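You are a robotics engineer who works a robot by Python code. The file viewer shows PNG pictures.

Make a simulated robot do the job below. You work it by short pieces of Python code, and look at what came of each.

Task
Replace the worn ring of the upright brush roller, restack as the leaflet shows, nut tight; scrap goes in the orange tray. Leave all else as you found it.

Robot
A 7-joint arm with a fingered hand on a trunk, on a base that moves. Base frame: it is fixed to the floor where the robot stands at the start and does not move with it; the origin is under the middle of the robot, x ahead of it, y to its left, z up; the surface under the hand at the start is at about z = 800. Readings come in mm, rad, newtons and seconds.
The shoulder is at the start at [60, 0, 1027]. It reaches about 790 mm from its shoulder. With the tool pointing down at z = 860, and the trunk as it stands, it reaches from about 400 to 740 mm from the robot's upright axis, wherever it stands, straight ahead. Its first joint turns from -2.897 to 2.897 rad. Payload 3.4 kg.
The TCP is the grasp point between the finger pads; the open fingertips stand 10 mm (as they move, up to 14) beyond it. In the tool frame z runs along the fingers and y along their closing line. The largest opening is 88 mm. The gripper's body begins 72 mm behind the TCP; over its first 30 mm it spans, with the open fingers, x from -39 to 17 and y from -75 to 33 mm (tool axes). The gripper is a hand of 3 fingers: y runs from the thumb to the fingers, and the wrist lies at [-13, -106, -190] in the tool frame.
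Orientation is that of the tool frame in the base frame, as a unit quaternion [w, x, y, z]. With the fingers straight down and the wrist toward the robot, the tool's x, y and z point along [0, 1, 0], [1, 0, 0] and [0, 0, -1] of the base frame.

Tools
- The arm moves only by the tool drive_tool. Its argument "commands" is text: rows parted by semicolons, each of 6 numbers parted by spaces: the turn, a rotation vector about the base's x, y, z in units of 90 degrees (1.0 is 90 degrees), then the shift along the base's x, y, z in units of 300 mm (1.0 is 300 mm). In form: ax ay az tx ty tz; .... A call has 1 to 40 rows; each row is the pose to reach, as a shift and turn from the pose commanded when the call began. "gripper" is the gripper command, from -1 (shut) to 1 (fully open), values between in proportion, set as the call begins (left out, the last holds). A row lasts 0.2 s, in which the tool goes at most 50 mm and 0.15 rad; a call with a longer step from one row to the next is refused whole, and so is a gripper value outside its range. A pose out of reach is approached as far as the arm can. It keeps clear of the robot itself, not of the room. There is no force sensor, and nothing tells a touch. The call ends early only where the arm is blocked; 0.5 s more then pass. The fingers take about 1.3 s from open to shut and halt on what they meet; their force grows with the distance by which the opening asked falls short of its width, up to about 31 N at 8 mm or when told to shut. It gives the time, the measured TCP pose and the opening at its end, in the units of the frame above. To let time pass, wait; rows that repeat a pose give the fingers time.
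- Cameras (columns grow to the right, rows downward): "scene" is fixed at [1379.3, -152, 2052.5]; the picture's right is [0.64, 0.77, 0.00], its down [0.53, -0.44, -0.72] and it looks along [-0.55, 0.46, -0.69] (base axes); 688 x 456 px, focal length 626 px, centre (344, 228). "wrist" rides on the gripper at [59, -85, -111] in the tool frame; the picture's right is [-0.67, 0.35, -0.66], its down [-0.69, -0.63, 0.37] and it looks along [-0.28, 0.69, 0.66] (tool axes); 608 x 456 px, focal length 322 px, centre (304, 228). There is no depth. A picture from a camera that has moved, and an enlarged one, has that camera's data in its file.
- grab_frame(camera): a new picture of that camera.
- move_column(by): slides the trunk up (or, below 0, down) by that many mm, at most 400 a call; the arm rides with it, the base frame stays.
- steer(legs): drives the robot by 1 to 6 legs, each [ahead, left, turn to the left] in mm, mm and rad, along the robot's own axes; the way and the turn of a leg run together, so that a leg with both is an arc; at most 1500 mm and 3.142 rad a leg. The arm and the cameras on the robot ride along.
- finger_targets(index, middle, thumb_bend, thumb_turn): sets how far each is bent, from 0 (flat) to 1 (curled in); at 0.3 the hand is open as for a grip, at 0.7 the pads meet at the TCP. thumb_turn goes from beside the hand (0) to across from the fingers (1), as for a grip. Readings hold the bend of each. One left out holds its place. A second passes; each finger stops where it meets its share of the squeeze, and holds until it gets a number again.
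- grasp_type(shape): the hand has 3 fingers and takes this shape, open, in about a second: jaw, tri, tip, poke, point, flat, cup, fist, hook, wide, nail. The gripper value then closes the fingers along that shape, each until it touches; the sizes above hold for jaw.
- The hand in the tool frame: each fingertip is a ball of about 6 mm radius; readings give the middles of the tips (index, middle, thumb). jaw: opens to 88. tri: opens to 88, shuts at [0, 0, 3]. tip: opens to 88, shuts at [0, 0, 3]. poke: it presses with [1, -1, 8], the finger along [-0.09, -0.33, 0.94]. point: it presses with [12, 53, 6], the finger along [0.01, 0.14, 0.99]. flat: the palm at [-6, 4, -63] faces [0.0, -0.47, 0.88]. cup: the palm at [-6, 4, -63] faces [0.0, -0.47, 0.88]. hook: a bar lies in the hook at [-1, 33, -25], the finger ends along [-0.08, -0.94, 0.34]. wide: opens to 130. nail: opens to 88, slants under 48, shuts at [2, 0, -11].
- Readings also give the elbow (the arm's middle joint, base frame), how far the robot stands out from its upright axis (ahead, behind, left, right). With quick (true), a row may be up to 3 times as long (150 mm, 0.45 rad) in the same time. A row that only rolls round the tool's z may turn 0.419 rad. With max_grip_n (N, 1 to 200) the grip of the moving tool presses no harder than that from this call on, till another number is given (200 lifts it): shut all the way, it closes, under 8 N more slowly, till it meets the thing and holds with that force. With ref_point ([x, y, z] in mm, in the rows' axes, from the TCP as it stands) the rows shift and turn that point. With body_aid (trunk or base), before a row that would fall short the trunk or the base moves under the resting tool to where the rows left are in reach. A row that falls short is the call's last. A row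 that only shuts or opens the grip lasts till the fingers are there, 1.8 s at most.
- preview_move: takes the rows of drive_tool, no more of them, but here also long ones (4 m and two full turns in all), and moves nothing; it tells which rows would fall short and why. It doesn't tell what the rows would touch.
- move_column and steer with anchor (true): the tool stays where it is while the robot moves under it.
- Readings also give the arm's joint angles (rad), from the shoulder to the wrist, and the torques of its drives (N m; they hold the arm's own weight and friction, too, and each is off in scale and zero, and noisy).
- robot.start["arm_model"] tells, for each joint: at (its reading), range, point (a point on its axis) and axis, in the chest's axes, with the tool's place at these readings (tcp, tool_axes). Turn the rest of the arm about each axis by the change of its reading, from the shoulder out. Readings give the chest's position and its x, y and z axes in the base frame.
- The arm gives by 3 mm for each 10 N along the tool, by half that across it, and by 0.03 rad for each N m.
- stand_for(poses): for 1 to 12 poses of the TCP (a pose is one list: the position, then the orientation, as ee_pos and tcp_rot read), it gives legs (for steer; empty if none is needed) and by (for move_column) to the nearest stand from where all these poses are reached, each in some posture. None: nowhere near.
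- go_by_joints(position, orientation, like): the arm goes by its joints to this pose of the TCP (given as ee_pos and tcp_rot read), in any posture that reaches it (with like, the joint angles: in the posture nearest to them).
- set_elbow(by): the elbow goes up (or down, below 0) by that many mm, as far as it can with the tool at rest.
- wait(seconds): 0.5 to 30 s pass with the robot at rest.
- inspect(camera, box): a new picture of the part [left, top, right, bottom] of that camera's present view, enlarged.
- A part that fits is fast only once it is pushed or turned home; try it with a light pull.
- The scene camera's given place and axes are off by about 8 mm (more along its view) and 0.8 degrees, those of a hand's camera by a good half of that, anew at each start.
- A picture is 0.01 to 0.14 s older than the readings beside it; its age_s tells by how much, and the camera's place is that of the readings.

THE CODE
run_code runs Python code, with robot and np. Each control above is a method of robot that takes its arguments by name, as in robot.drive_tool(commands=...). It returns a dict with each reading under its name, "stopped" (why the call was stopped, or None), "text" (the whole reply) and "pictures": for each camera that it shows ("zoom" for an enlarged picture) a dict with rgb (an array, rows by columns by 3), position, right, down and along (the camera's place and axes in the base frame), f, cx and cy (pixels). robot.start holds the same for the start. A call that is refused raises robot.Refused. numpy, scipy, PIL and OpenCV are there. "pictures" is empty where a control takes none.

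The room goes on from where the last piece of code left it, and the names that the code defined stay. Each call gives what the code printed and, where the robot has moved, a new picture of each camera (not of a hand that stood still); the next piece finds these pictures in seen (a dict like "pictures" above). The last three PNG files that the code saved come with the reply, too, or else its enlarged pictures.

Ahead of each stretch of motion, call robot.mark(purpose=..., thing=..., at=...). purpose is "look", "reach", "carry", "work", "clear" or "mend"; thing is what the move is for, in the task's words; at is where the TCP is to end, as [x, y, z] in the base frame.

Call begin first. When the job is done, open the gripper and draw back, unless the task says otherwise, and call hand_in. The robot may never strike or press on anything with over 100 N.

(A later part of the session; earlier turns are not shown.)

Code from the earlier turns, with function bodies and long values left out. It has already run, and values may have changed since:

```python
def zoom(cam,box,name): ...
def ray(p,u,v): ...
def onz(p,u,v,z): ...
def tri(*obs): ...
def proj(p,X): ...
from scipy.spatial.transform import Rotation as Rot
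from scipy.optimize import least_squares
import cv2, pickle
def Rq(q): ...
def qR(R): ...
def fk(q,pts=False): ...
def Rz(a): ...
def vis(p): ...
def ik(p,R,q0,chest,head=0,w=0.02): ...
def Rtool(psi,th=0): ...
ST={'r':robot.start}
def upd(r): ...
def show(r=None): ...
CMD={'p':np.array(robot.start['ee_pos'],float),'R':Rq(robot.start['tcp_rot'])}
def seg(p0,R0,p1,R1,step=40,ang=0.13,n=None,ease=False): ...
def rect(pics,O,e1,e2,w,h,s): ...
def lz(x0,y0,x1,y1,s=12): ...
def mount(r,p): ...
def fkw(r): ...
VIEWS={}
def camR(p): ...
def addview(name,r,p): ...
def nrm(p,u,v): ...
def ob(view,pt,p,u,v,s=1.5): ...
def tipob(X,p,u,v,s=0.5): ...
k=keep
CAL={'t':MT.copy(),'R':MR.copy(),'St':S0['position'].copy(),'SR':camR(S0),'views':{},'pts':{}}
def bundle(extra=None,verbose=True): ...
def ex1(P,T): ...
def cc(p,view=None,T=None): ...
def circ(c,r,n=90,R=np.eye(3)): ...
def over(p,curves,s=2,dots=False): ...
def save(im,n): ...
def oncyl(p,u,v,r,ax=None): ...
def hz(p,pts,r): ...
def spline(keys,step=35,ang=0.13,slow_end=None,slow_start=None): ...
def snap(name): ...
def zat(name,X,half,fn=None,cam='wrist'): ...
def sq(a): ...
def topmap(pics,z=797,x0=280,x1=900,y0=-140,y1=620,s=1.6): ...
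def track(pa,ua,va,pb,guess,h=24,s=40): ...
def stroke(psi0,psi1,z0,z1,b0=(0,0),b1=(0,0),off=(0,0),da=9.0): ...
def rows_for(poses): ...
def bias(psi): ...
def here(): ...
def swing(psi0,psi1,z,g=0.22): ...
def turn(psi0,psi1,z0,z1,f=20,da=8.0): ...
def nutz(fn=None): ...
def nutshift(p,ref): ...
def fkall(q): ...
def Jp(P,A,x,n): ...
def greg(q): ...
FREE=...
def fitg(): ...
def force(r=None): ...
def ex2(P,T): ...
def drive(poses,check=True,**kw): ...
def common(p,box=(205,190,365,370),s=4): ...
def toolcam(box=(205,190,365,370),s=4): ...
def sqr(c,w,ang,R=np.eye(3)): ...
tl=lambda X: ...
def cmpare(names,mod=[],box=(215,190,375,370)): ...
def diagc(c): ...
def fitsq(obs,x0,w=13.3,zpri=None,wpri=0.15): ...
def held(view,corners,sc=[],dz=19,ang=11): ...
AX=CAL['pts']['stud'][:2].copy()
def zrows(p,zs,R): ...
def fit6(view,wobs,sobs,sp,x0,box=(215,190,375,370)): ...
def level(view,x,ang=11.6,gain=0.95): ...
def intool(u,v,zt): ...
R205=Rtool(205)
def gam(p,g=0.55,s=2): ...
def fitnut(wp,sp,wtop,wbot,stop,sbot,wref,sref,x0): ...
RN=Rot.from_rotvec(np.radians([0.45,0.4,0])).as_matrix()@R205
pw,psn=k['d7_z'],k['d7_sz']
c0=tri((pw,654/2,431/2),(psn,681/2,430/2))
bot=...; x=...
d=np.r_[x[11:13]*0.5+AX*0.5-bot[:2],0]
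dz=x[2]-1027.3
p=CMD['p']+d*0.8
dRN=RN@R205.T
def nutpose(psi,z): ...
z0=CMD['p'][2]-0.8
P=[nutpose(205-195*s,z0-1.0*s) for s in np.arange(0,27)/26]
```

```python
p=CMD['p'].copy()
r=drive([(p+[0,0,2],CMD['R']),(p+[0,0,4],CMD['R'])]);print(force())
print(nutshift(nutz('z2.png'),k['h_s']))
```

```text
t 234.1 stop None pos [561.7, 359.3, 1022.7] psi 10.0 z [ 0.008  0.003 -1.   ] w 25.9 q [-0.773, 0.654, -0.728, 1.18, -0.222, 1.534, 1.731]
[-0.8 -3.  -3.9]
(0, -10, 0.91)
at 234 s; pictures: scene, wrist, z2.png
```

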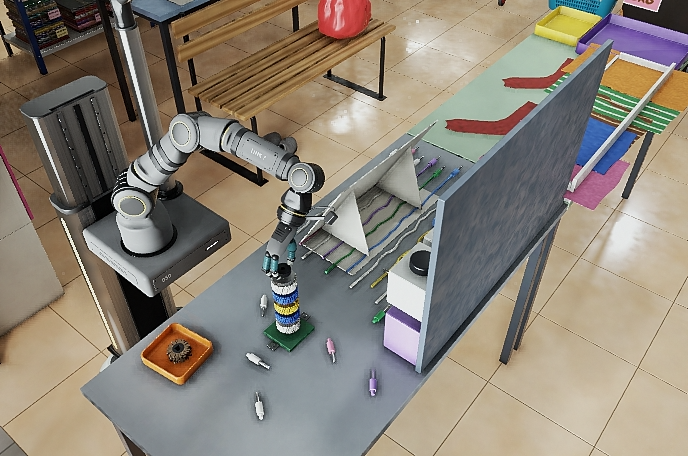

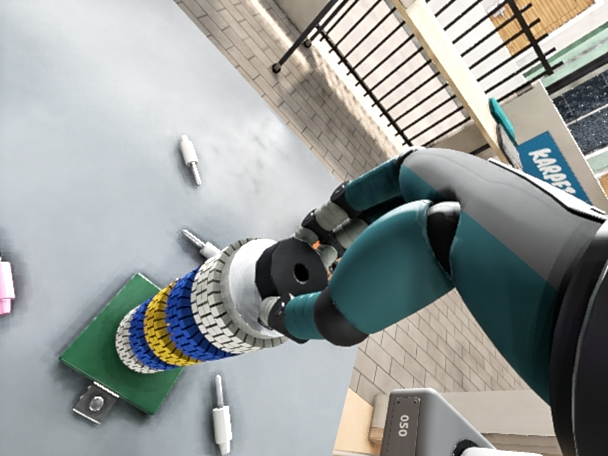

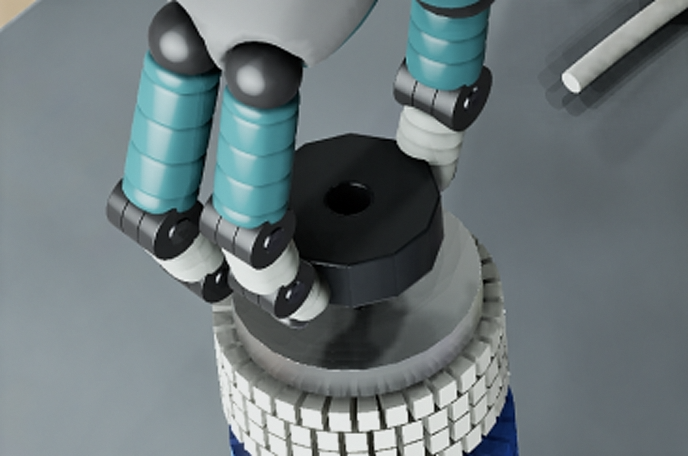

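```python
fitg()
def wrench(r=None):
    r=r or ST['r'];q=r['joint angles'];P,A,t,R=fkall(q);d=np.array(r['joint torques'])-greg(q)@CAL['g']
    J=np.c_[Jp(P,A,t,7).T,A];w=1/np.array([.3,.4,.2,.25,.1,.1,.04]);pri=np.diag([.05,.05,.05,3,3,.3])
    x=-np.linalg.lstsq(np.vstack([J*w[:,None],pri]),np.r_[d*w,np.zeros(6)],rcond=None)[0];return x.round(2)
print('free checks',[wrench({'joint angles':q,'joint torques':t})[5] for q,t in FREE[3:12]])
def nutshift(p,ref=None):
    u,v,mx=track(k['d9_s'],349,199,p,(350,210),h=26,s=36);return u-349,v-199-10,round(mx,2)
top=1026.6
def cycle(top,f=16,end=10):
    zc=max(top-2.2,1016.6)-1.5
    swing(10,205,zc)
    r=turn(205,end,zc,zc-0.68*(205-end)/195,f=f)
    p=nutz('z2.png');sh=nutshift(p);w=wrench();print('  nut',sh,'wrench',w,'tips',r['fingertips']);return p,sh,w
robot.mark(purpose='work',thing='nut',at=[561,360,1018])
last=-10
for it in range(5):
    p,sh,w=cycle(top);top-=0.68
    if sh[1]-last<1 or abs(w[5])>0.25: break
    last=sh[1]
snap('e1');k['e1_top']=zat('e1',[*AX,1020],42);save(cmpare(['d9_top','e1_top'],[]),'z1.png');print(top)
```

```text
free checks [np.float64(-0.07), np.float64(0.01), np.float64(-0.02), np.float64(0.08), np.float64(-0.05), np.float64(0.2), np.float64(-0.09), np.float64(-0.05), np.float64(0.17)]
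t 238.4 stop None pos [560.2, 360.8, 1022.6] psi -154.9 z [-0.012 -0.003 -1.   ] w 52.6 q [-0.023, 0.726, -0.225, 0.925, 0.745, 1.772, -1.95]
t 245.1 stop None pos [561.9, 358.7, 1022.7] psi 9.8 z [ 0.01   0.001 -1.   ] w 25.7 q [-0.784, 0.663, -0.75, 1.175, -0.206, 1.532, 1.726]
  nut (0, -8, 0.95) wrench [ 4.57 -1.29  1.12  0.09 -0.19  0.23] tips [[5.7, 18.0, 3.1], [-8.9, 17.8, 3.3], [1.6, -21.2, 1.3]]
t 249.4 stop None pos [559.8, 360.3, 1022.7] psi -154.9 z [-0.003  0.003 -1.   ] w 54.2 q [-0.024, 0.726, -0.23, 0.929, 0.749, 1.766, -1.953]
t 256.3 stop None pos [561.1, 359.5, 1022.4] psi 10.0 z [ 0.006  0.005 -1.   ] w 23.9 q [-0.805, 0.677, -0.791, 1.175, -0.176, 1.532, 1.703]
  nut (1, -5, 0.87) wrench [-1.02 -3.98 -1.21  0.03 -0.16  0.19] tips [[5.3, 17.8, 3.7], [-9.7, 17.4, 4.0], [-0.5, -22.5, 1.4]]
t 260.6 stop None pos [559.9, 358.8, 1020.8] psi -154.9 z [-0.008 -0.002 -1.   ] w 54.9 q [-0.044, 0.726, -0.267, 0.935, 0.768, 1.775, -1.963]
t 267.2 stop None pos [561.1, 359.0, 1021.0] psi 9.9 z [ 0.01  -0.001 -1.   ] w 27.3 q [-0.817, 0.682, -0.81, 1.182, -0.166, 1.525, 1.705]
  nut (1, -3, 0.95) wrench [ 0.62 -2.1   0.42  0.05 -0.19  0.13] tips [[6.1, 18.4, 2.8], [-8.2, 18.5, 3.4], [-1.2, -20.9, 1.6]]
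t 271.5 stop None pos [559.8, 360.4, 1021.9] psi -154.8 z [-0.005  0.003 -1.   ] w 52.8 q [-0.045, 0.726, -0.269, 0.937, 0.771, 1.772, -1.965]
t 278.0 stop None pos [563.6, 358.9, 1019.6] psi 10.0 z [ 0.004  0.    -1.   ] w 25.6 q [-0.813, 0.691, -0.813, 1.173, -0.162, 1.527, 1.696]
  nut (1, 0, 0.71) wrench [ 2.72 -0.89 -0.75 -0.02 -0.18  0.19] tips [[6.2, 18.3, 2.5], [-10.6, 18.3, 3.7], [0.9, -20.3, 1.7]]
t 282.3 stop None pos [560.2, 360.0, 1020.1] psi -154.9 z [-0.008  0.    -1.   ] w 53.5 q [-0.045, 0.733, -0.274, 0.929, 0.771, 1.775, -1.965]
t 288.8 stop None pos [561.1, 359.2, 1019.6] psi 10.0 z [ 0.006 -0.001 -1.   ] w 26.5 q [-0.841, 0.702, -0.859, 1.183, -0.134, 1.52, 1.684]
  nut (2, 2, 0.95) wrench [ 5.37 -0.88  0.87  0.01 -0.21  0.21] tips [[6.3, 17.3, 2.7], [-8.7, 17.9, 3.1], [1.2, -20.3, 2.0]]
view e1 meas-cmd [ 2.3  2.1 -0.1] [-1.4 -5.8 -0.2] tips [[6.3, 17.3, 2.7], [-8.7, 17.9, 3.1], [1.2, -20.3, 2.0]]
1023.1999999999998
at 289 s; pictures: scene, wrist, z2.png, z1.png
```

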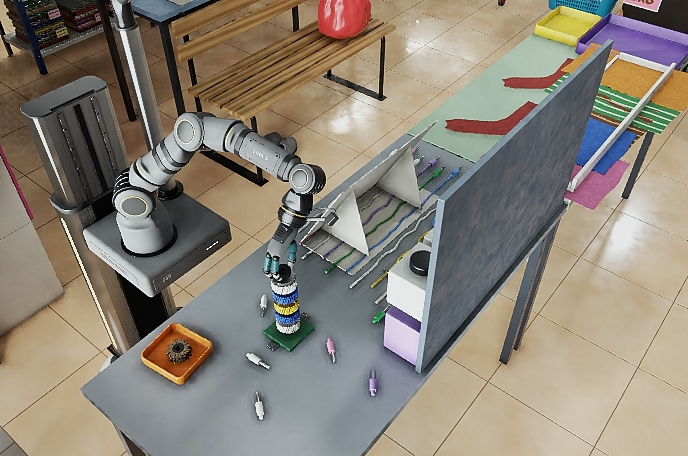

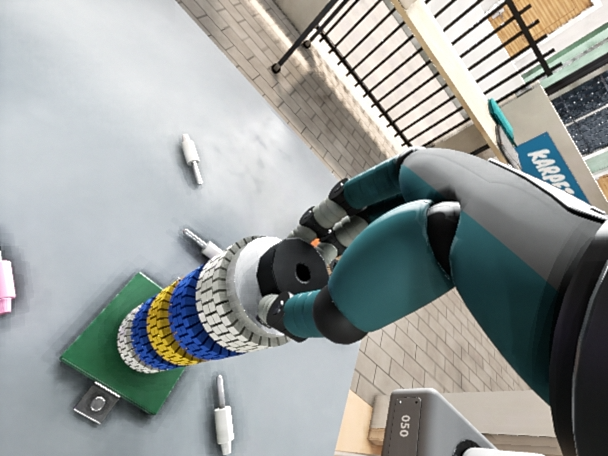

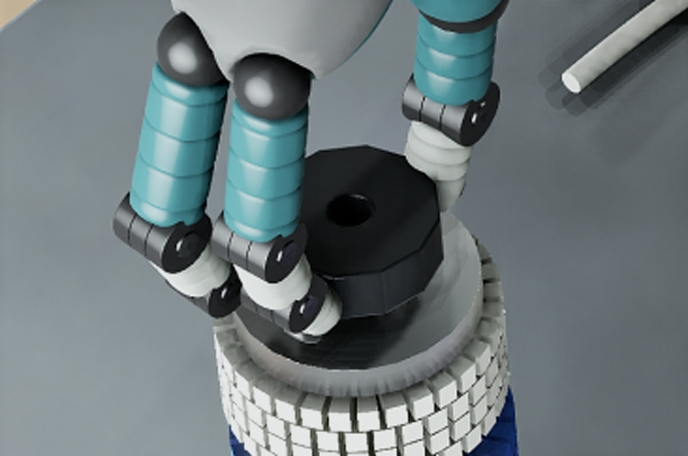

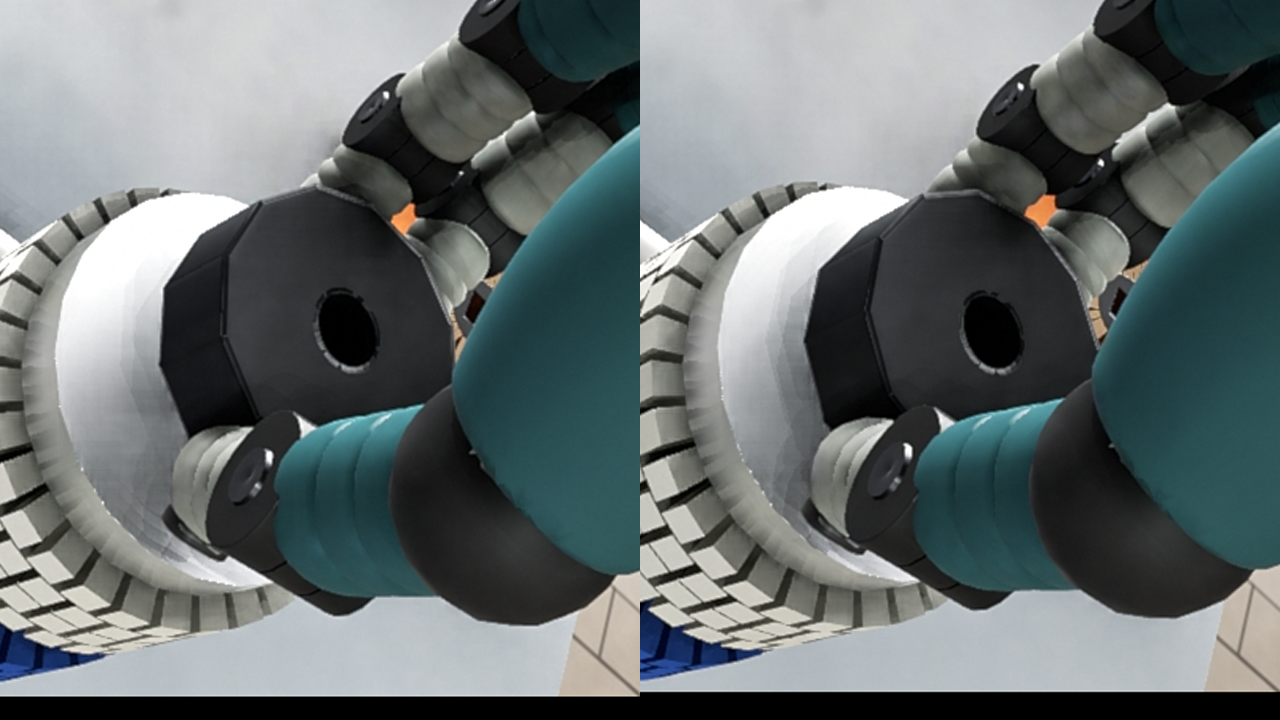

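```python
last=2
for it in range(4):
    p,sh,w=cycle(top);top-=0.68
    if sh[1]-last<2 or abs(w[5])>0.35: break
    last=sh[1]
snap('e2');k['e2_top']=zat('e2',[*AX,1020],42);save(cmpare(['e1_top','e2_top'],[]),'z1.png');print(top)
```

```text
t 293.3 stop None pos [559.5, 359.7, 1019.4] psi -154.8 z [-0.005 -0.003 -1.   ] w 53.8 q [-0.051, 0.73, -0.279, 0.937, 0.773, 1.772, -1.969]
t 300.7 stop None pos [560.5, 357.7, 1019.3] psi 10.2 z [ 0.006  0.003 -1.   ] w 25.6 q [-0.84, 0.696, -0.852, 1.192, -0.138, 1.513, 1.686]
  nut (1, 4, 0.96) wrench [-2.24 -0.92 -0.85 -0.06 -0.27  0.17] tips [[4.8, 19.2, 2.3], [-8.9, 17.4, 2.6], [1.1, -21.1, 1.8]]
t 305.5 stop None pos [559.9, 360.4, 1020.6] psi -155.0 z [-0.006 -0.001 -1.   ] w 53.2 q [-0.065, 0.731, -0.307, 0.937, 0.791, 1.777, -1.972]
t 312.5 stop None pos [559.1, 351.6, 1020.0] psi 9.9 z [ 0.011 -0.009 -1.   ] w 9.8 q [-0.871, 0.703, -0.902, 1.215, -0.124, 1.501, 1.674]
  nut (2, 5, 0.91) wrench [-10.2  -12.5   -2.72  -0.03  -0.18   0.3 ] tips [[7.2, 12.1, 4.2], [-9.9, 9.6, 3.3], [-14.2, -1.1, -3.2]]
view e2 meas-cmd [-0.3 -6.1  1.5] [ -8.8 -11.   -1.6] tips [[7.2, 12.1, 4.2], [-9.9, 9.6, 3.3], [-14.2, -1.1, -3.2]]
1021.8399999999999
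at 313 s; pictures: scene, wrist, z2.png, z1.png
```

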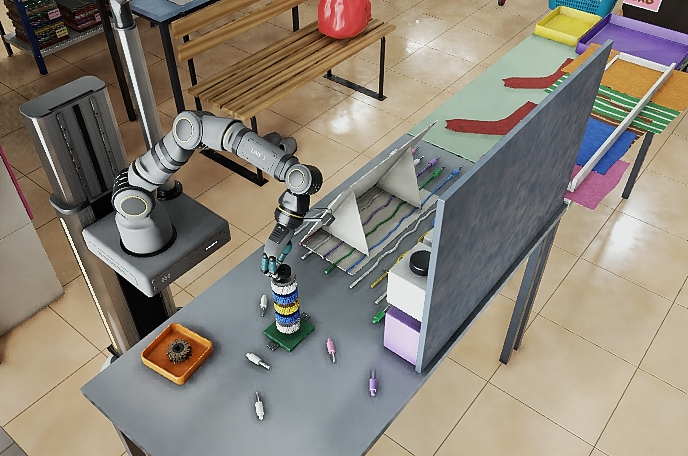

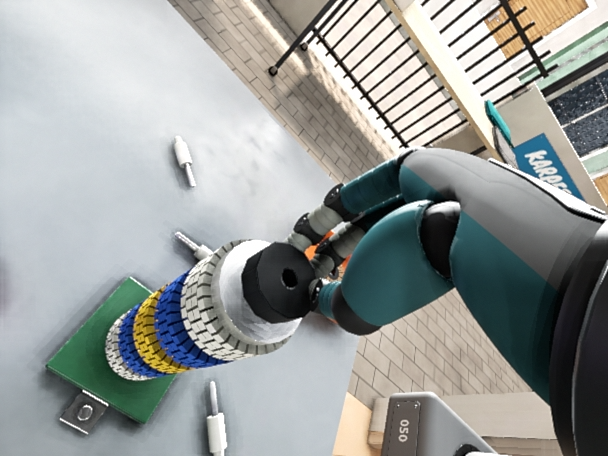

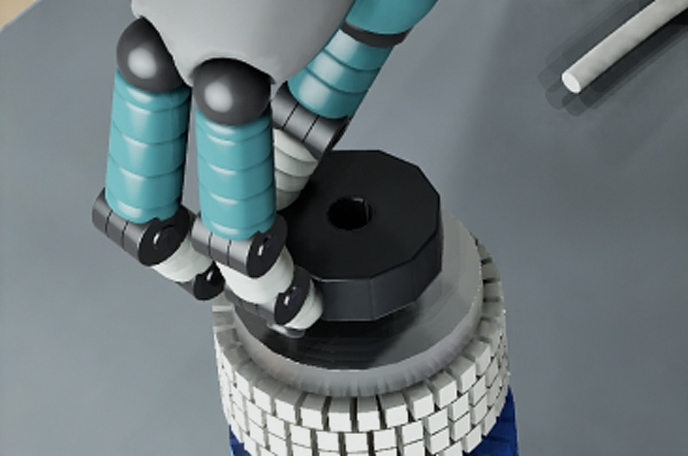

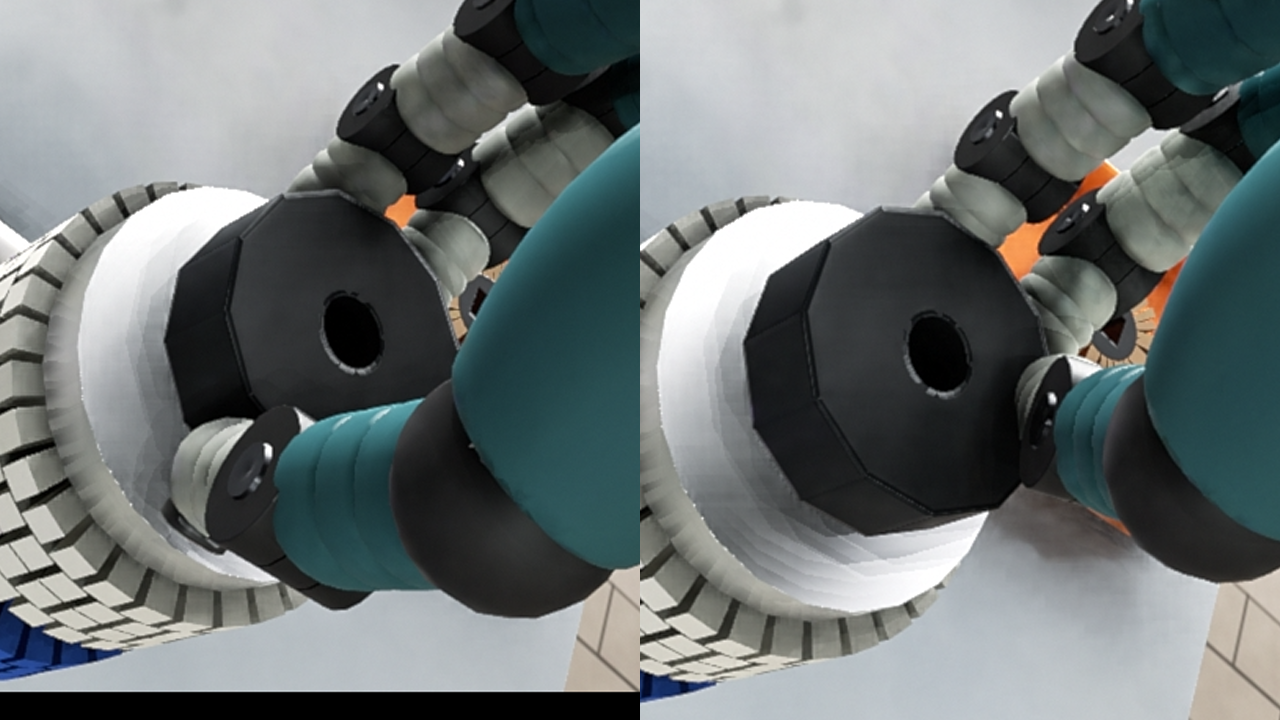

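```python
robot.mark(purpose='mend',thing='nut',at=[562,360,1020])
r=drive([here()]*2,gripper=0.25);print(wrench(),r['fingertips'])
snap('e3');k['e3_z']=zat('e3',[*AX,1018],27);k['e3_s']=nutz();k['e3_sz']=zat('e3',[*AX,1018],27,cam='scene')
print(nutshift(k['e3_s']))
save(gam(k['e3_z']),'z1.png');save(gam(k['e3_sz']),'z2.png')
```

```text
t 314.5 stop None pos [558.8, 341.5, 1025.4] psi 10.2 z [ 0.001 -0.008 -1.   ] w 57.5 q [-0.857, 0.696, -0.902, 1.213, -0.129, 1.504, 1.646]
[-17.4  -33.28   8.11   0.22   0.52   0.48] [[4.3, 34.2, 3.9], [-9.8, 33.1, 3.7], [-13.0, -13.5, 0.5]]
view e3 meas-cmd [  0.  -16.7   5.8] [-8.   0.4  4.7] tips [[4.3, 34.2, 3.9], [-9.8, 33.1, 3.7], [-13.0, -13.5, 0.5]]
(2, 5, 0.91)
at 315 s; pictures: scene, wrist, z1.png, z2.png
```

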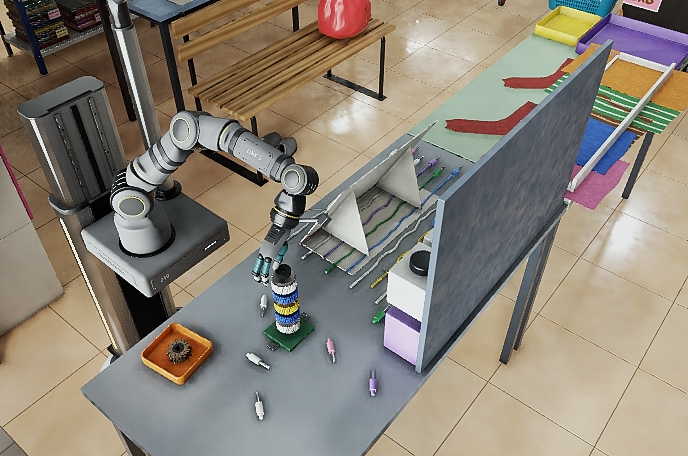

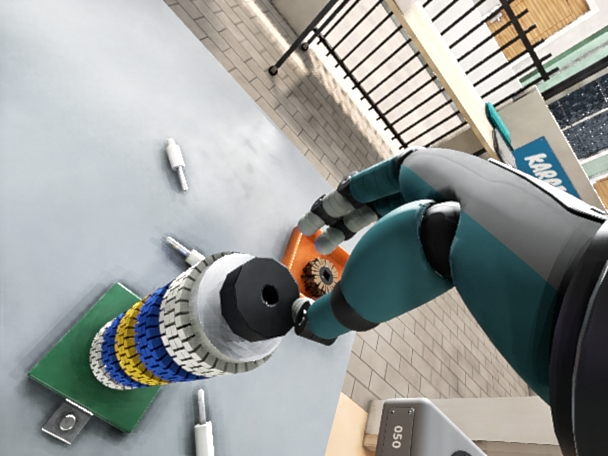

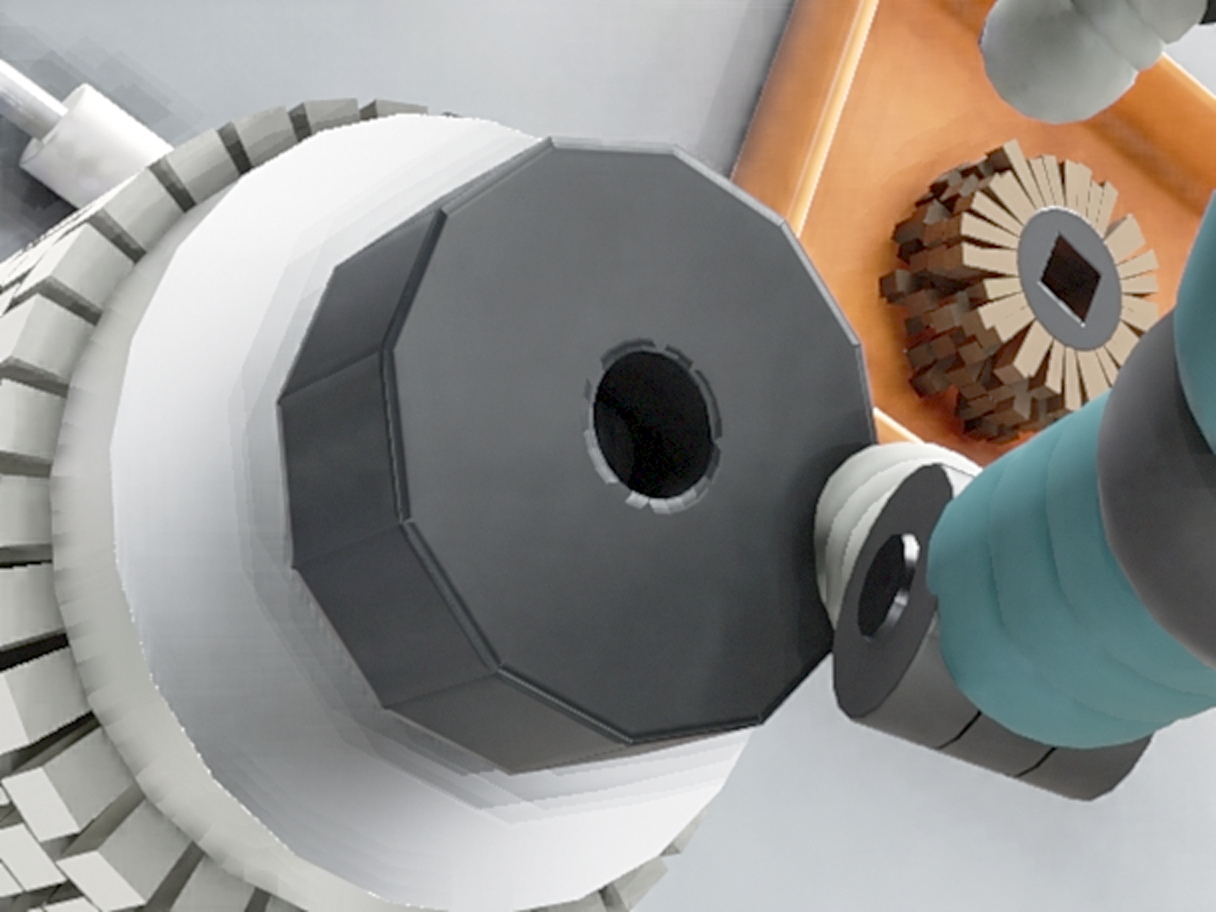

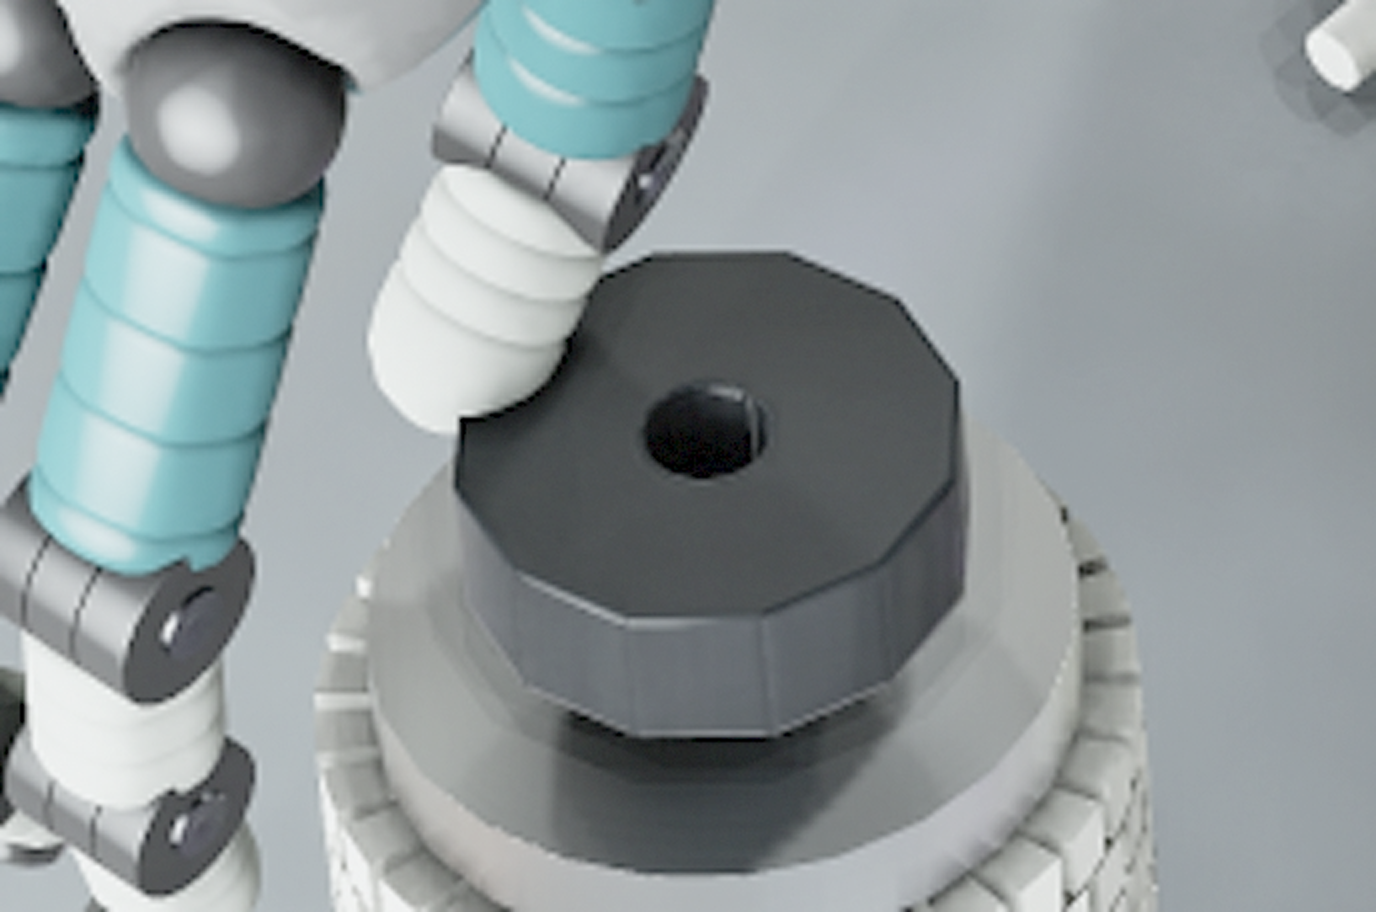

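```python
robot.mark(purpose='mend',thing='nut',at=[547,320,1040])
p=CMD['p'].copy();R=CMD['R']
r=drive([(p+[-4,-12,1],R),(p+[-9,-25,3],R),(p+[-14,-37,5],R),(p+[-15,-40,11],R),(p+[-14,-38,20],R)]);print(wrench(),r['fingertips'],r['bend'])
snap('e4');k['e4_z']=zat('e4',[*AX,1018],27);k['e4_s']=nutz();k['e4_sz']=zat('e4',[*AX,1018],27,cam='scene')
print(nutshift(k['e4_s']))
save(gam(k['e4_z']),'z1.png');save(gam(k['e4_sz']),'z2.png');print(r['text'])
```

```text
t 316.6 stop None pos [548.4, 320.3, 1038.9] psi 10.0 z [ 0.004  0.002 -1.   ] w 55.3 q [-0.902, 0.586, -0.946, 1.325, -0.175, 1.473, 1.628]
[ 1.49  0.33  0.22 -0.01  0.28 -0.17] [[4.3, 34.2, 3.9], [-9.8, 33.1, 3.7], [-0.8, -34.1, 1.8]] [0.44, 0.45, 0.46, 0.99]
view e4 meas-cmd [2.8 1.1 0.3] [ 3.7 -3.5  0.1] tips [[4.3, 34.2, 3.9], [-9.8, 33.1, 3.7], [-0.8, -34.1, 1.8]]
(2, 5, 0.9)
t: 316.6
ee_pos: [548.4, 320.3, 1038.9]
tcp_rot: [-0.001, 0.996, 0.087, 0.002]
grip_width: 55.3
shape: jaw
bend: [0.44, 0.45, 0.46, 0.99]
fingertips: [[4.3, 34.2, 3.9], [-9.8, 33.1, 3.7], [-0.8, -34.1, 1.8]]
joint angles: [-0.902, 0.586, -0.946, 1.325, -0.175, 1.473, 1.628]
joint torques: [-0.42, -9.27, -2.88, -3.95, -0.5, -0.2, 0.05]
elbow: [209.2, 355.5, 1234.1]
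joints allow a turn about the tool's z of: [0.698, -1.571]
trunk travel left (down, up): [-500.0, 90.0]
robot x, y, heading: [51.1, 216.3, 0.177]
stands out: [584.0, 261.0, 273.0, 274.0]
chest position: [50.4, 217.1, 1027.1]
chest axes: [[0.9849, 0.1731, 0.0002], [-0.1731, 0.9849, -0.0009], [-0.0003, 0.0008, 1.0]]
at 317 s; pictures: scene, wrist, z1.png, z2.png
```

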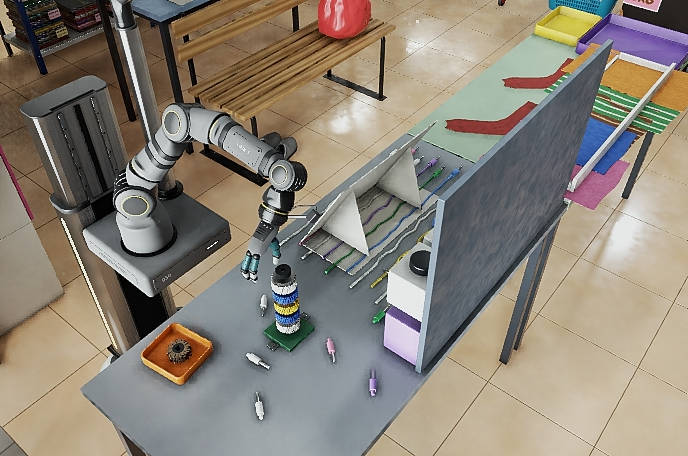

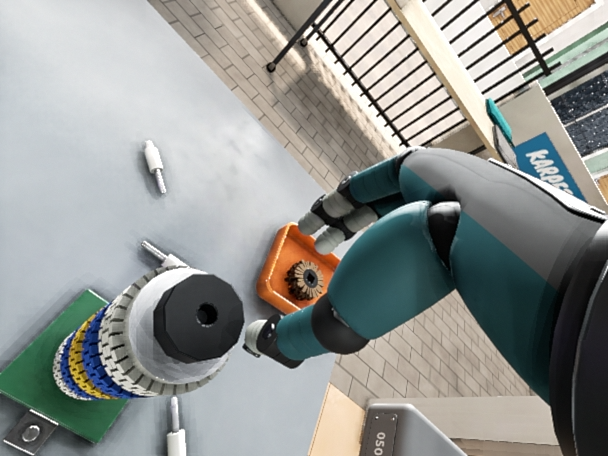

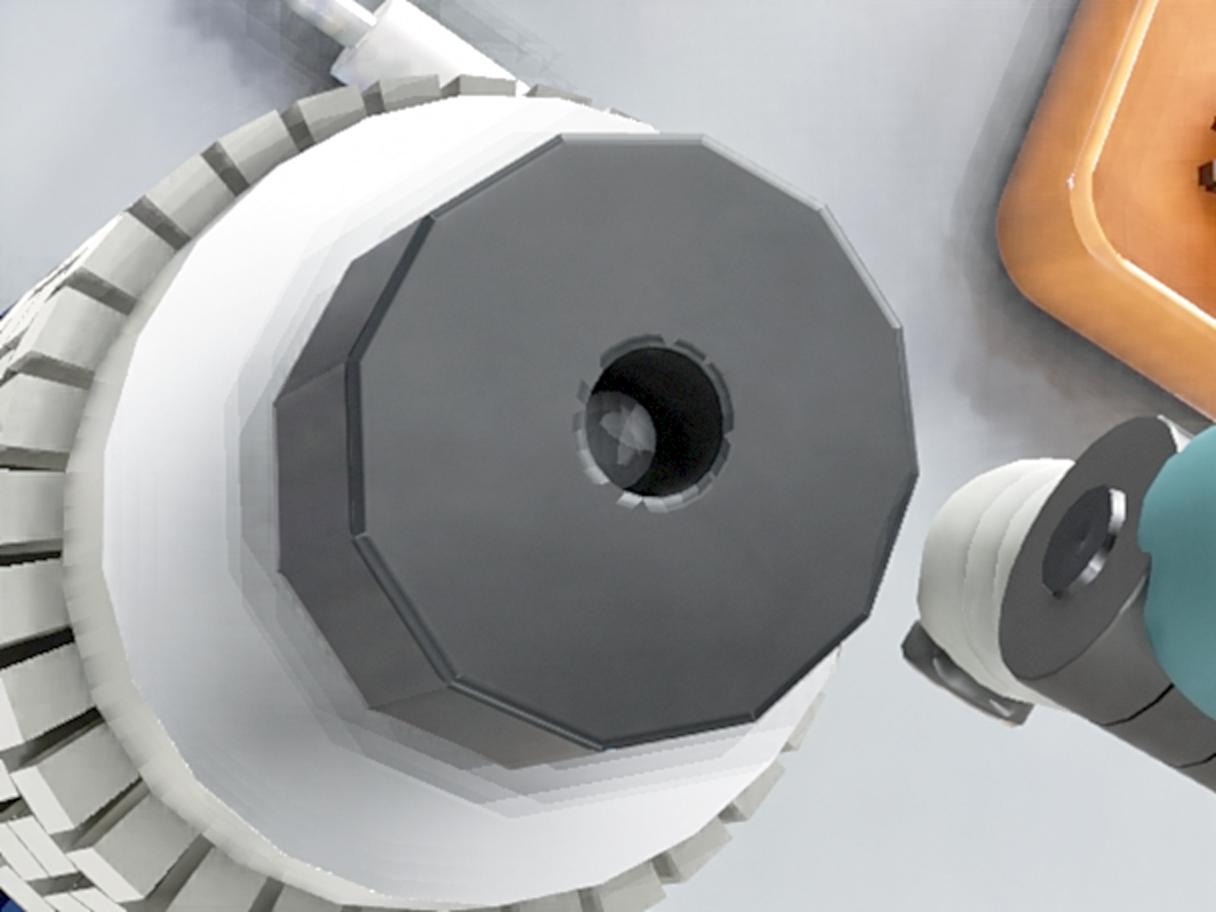

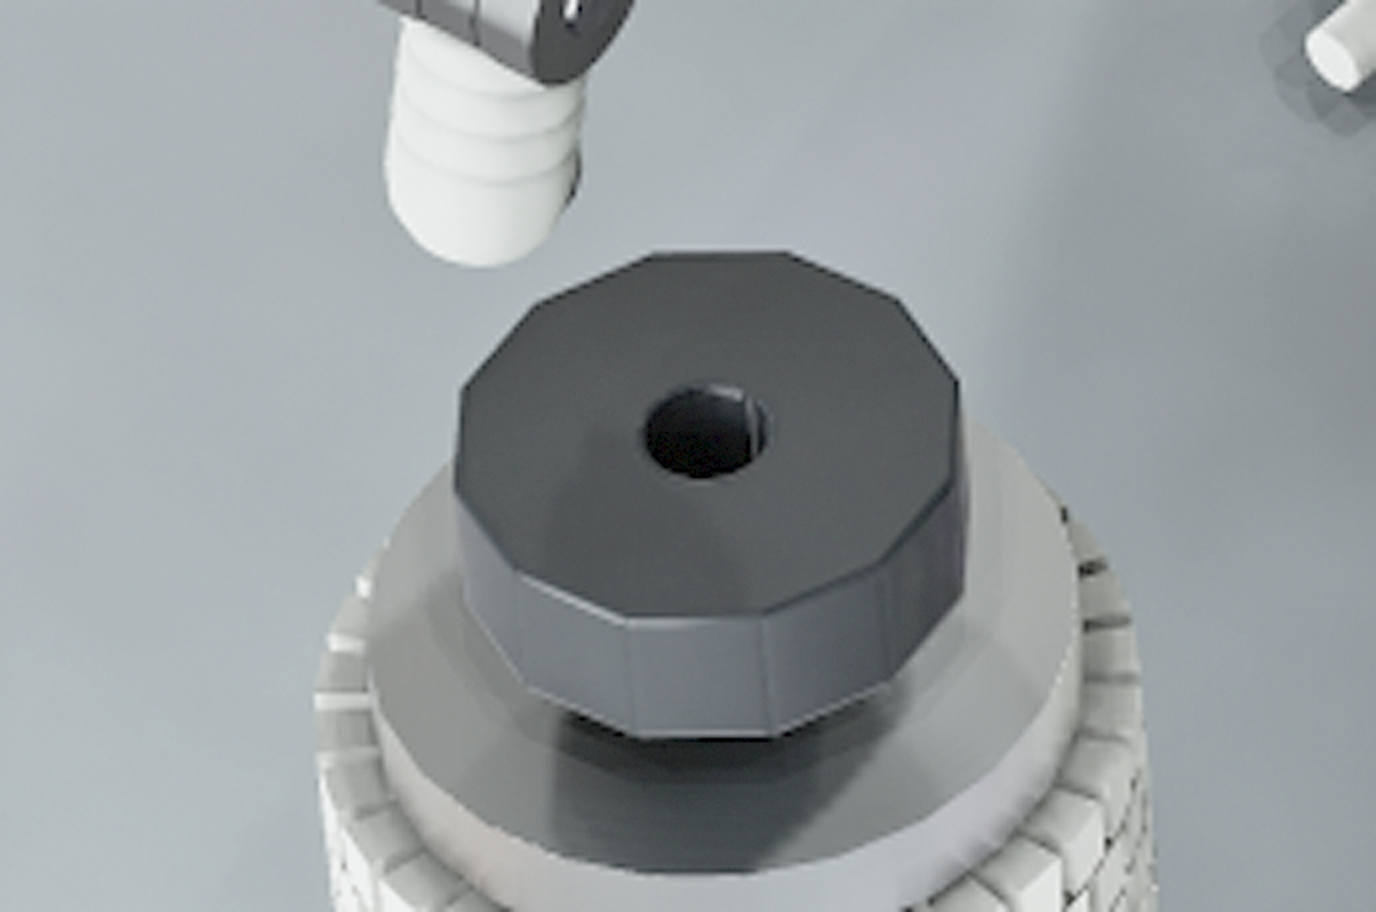

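```python
def nutfit2(p,pts,s=2,z0=1022.5):
    a=np.array([onz(p,u/s,v/s,z0)[:2] for u,v in pts])
    def f(x):
        d=a-x[:2];an=np.degrees(np.arctan2(d[:,1],d[:,0]));return np.r_[np.linalg.norm(d,axis=1)-x[2],np.radians((an-x[3]+15)%30-15)*18]
    best=min((least_squares(f,[*AX,18,a0]) for a0 in (0,10,20)),key=lambda s:s.cost);x=best.x;x[3]%=30;return x.round(2),np.sqrt(np.mean(best.fun**2)).round(2)
print('now scene',nutfit2(k['e4_sz'],[(652,252),(789,252),(899,298),(960,381),(954,485),(883,568),(762,615),(627,620),(516,571),(455,487),(461,387),(534,305)]))
print('now wrist',nutfit2(k['e4_z'],[(560,133),(703,134),(823,205),(902,325),(918,474),(868,617),(756,722),(602,750),(452,685),(356,538),(350,363),(428,216)]))
print('start wrist',nutfit2(cc(k['c_top'],'c'),[(240,53),(281,61),(319,93),(344,135),(353,181),(340,220),(308,239),(265,233),(223,202),(195,153),(189,104),(206,69)],s=1))
def reproj(src,dst):
    u,v=np.meshgrid(np.arange(dst['rgb'].shape[1])+.5,np.arange(dst['rgb'].shape[0])+.5)
    return cv2.remap(src['rgb'],((u-dst['cx'])/dst['f']*src['f']+src['cx']-.5).astype(np.float32),((v-dst['cy'])/dst['f']*src['f']+src['cy']-.5).astype(np.float32),cv2.INTER_CUBIC)
old=dict(k['e4_sz']);old['rgb']=reproj(k['d_s'],k['e4_sz'])
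u,v,m=track(old,352,215,k['e4_sz'],(352,215),h=60,s=30);print('shift start->now px',u-352,v-215,m,'px/mm',old['f']/np.linalg.norm(old['position']-[*AX,1020]))
im=np.hstack([gam(old,s=1),gam(k['e4_sz'],s=1)])
for y in (126,310,369): cv2.line(im,(0,y),(im.shape[1],y),(255,0,255),1)
save(im,'z1.png')
```

```text
now scene (array([562.53, 359.99,  17.98,   5.92]), np.float64(0.15))
now wrist (array([562.58, 358.79,  17.87,   6.25]), np.float64(0.05))
start wrist (array([562.03, 360.09,  17.82,  10.23]), np.float64(0.2))
shift start->now px -1 0 0.8004158735275269 px/mm 7.125871800295367
at 317 s; pictures: z1.png
```

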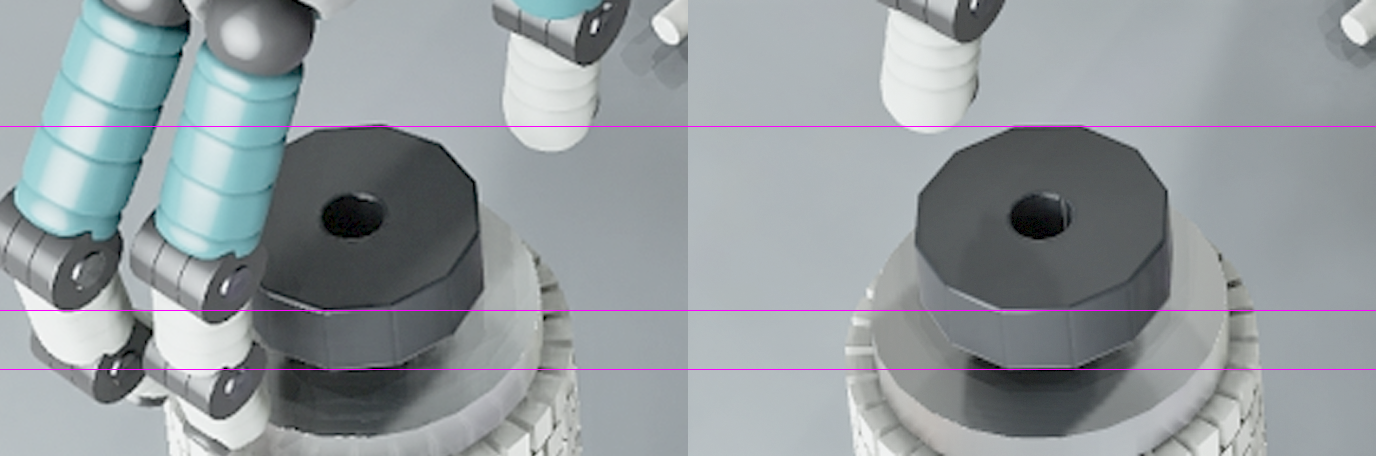

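```python
robot.mark(purpose='reach',thing='nut',at=[562,360,1020])
g0=nutpose(66,1018.2)
P=spline([(np.r_[g0[0][:2]+[-3,-6],1041],Rtool(52)),(np.r_[g0[0][:2],1034],g0[1]),g0],step=25,slow_end=(6,7))
r=drive(P);print(wrench())
snap('f1');k['f1_top']=zat('f1',[*AX,1018],40)
robot.mark(purpose='work',thing='nut',at=[562,360,1020])
r=drive([here()]*2,gripper=-1,max_grip_n=31);print(wrench(),r['fingertips'])
snap('f2');k['f2_top']=zat('f2',[*AX,1018],40);k['f2_sz']=zat('f2',[*AX,1018],27,cam='scene')
r=drive([nutpose(a,1018.2) for a in (62,58,54,51)]);print(wrench(),r['fingertips'])
snap('f3');k['f3_top']=zat('f3',[*AX,1018],40);k['f3_sz']=zat('f3',[*AX,1018],27,cam='scene')
save(cmpare(['f1_top','f2_top','f3_top'],[]),'z1.png');save(np.hstack([gam(k['f2_sz'],s=1),gam(k['f3_sz'],s=1)]),'z2.png')
```

```text
t 319.1 stop None pos [562.6, 359.1, 1020.2] psi 66.1 z [-0.003  0.001 -1.   ] w 54.8 q [-0.972, 0.253, -0.817, 1.719, -0.37, 0.815, 1.005]
[-0.77 -0.24  1.32  0.11  0.04  0.1 ]
view f1 meas-cmd [2.1 0.6 1.1] [0.3 1.4 0.3] tips [[4.3, 34.2, 3.9], [-9.8, 33.1, 3.7], [-0.8, -34.1, 1.8]]
t 321.1 stop None pos [561.7, 360.5, 1018.4] psi 66.2 z [ 0.002  0.001 -1.   ] w 23.1 q [-0.974, 0.251, -0.817, 1.723, -0.372, 0.812, 1.007]
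[ 2.17  2.31 -0.92 -0.05 -0.03  0.11] [[1.3, 18.9, 3.3], [-10.8, 16.6, 3.4], [-1.1, -20.3, 2.1]]
view f2 meas-cmd [ 2.6  2.  -0.1] [ 1.5 -1.1  3.6] tips [[1.3, 18.9, 3.3], [-10.8, 16.6, 3.4], [-1.1, -20.3, 2.1]]
t 322.5 stop None pos [563.1, 360.7, 1017.6] psi 52.0 z [ 0.005  0.004 -1.   ] w 22.3 q [-1.028, 0.372, -0.888, 1.62, -0.325, 0.963, 1.206]
[ 6.45  2.76 -1.66  0.15 -0.29  0.62] [[2.1, 17.5, 2.0], [-9.1, 17.9, 2.8], [-7.1, -20.2, 2.2]]
view f3 meas-cmd [ 3.9  2.8 -0.9] [ 4.3 -3.9 16.4] tips [[2.1, 17.5, 2.0], [-9.1, 17.9, 2.8], [-7.1, -20.2, 2.2]]
at 322 s; pictures: scene, wrist, z1.png, z2.png
```

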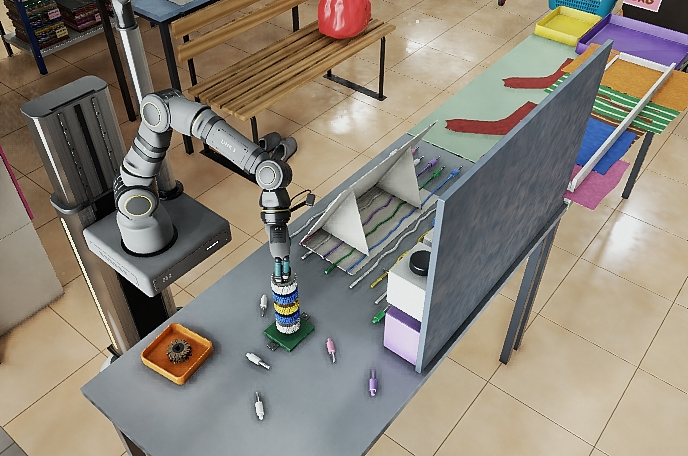

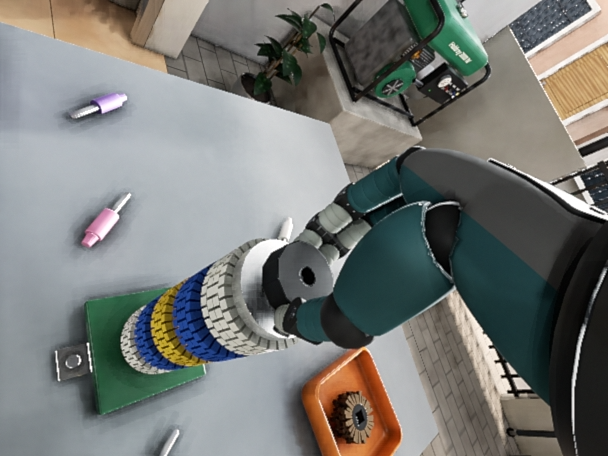

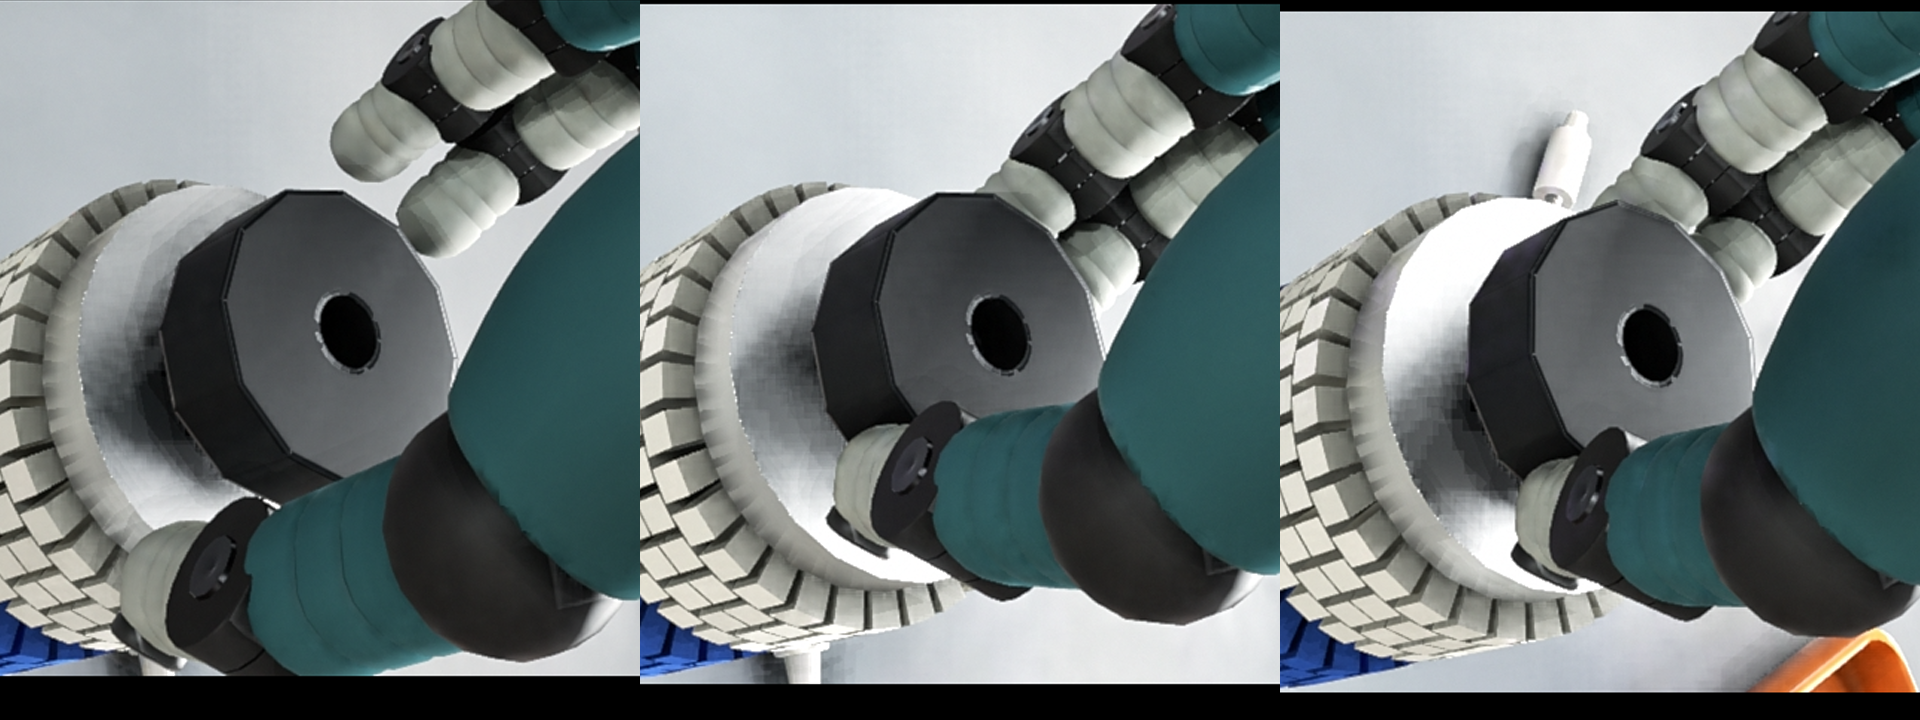

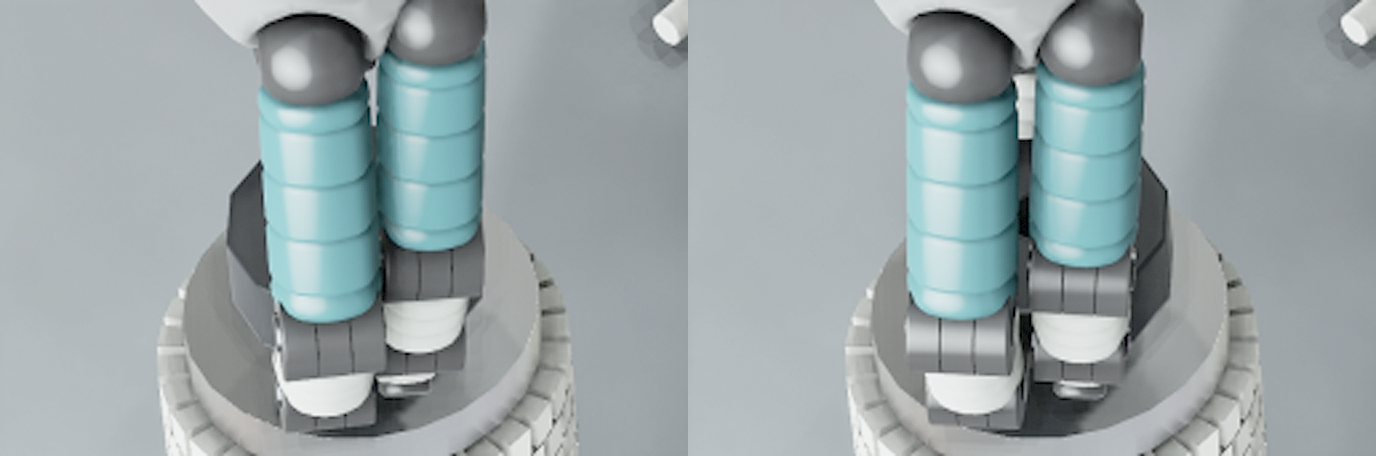

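```python
t,R=VIEWS['f3'];c=cc(toolcam((215,190,375,370)),T=(t,R))
print('under load',nutfit2(c,[(338,200),(287,216),(252,274),(250,356),(395,220),(443,270),(472,342)],s=1))
robot.mark(purpose='clear',thing='nut',at=[470,300,1090])
r=drive([here()],gripper=0.5);print(wrench(),r['fingertips'])
assert r['fingertips'][2][1]<-30
```

```text
under load (array([561.65, 359.48,  17.84,   5.5 ]), np.float64(0.19))
t 323.8 stop None pos [562.7, 359.4, 1017.4] psi 50.9 z [ 0.  0. -1.] w 64.5 q [-1.026, 0.377, -0.892, 1.616, -0.323, 0.976, 1.215]
[-0.26 -0.26  0.08  0.07 -0.06  0.06] [[4.8, 39.5, 3.1], [-8.3, 38.5, 4.2], [0.3, -39.0, 2.2]]
at 324 s; pictures: scene, wrist
```

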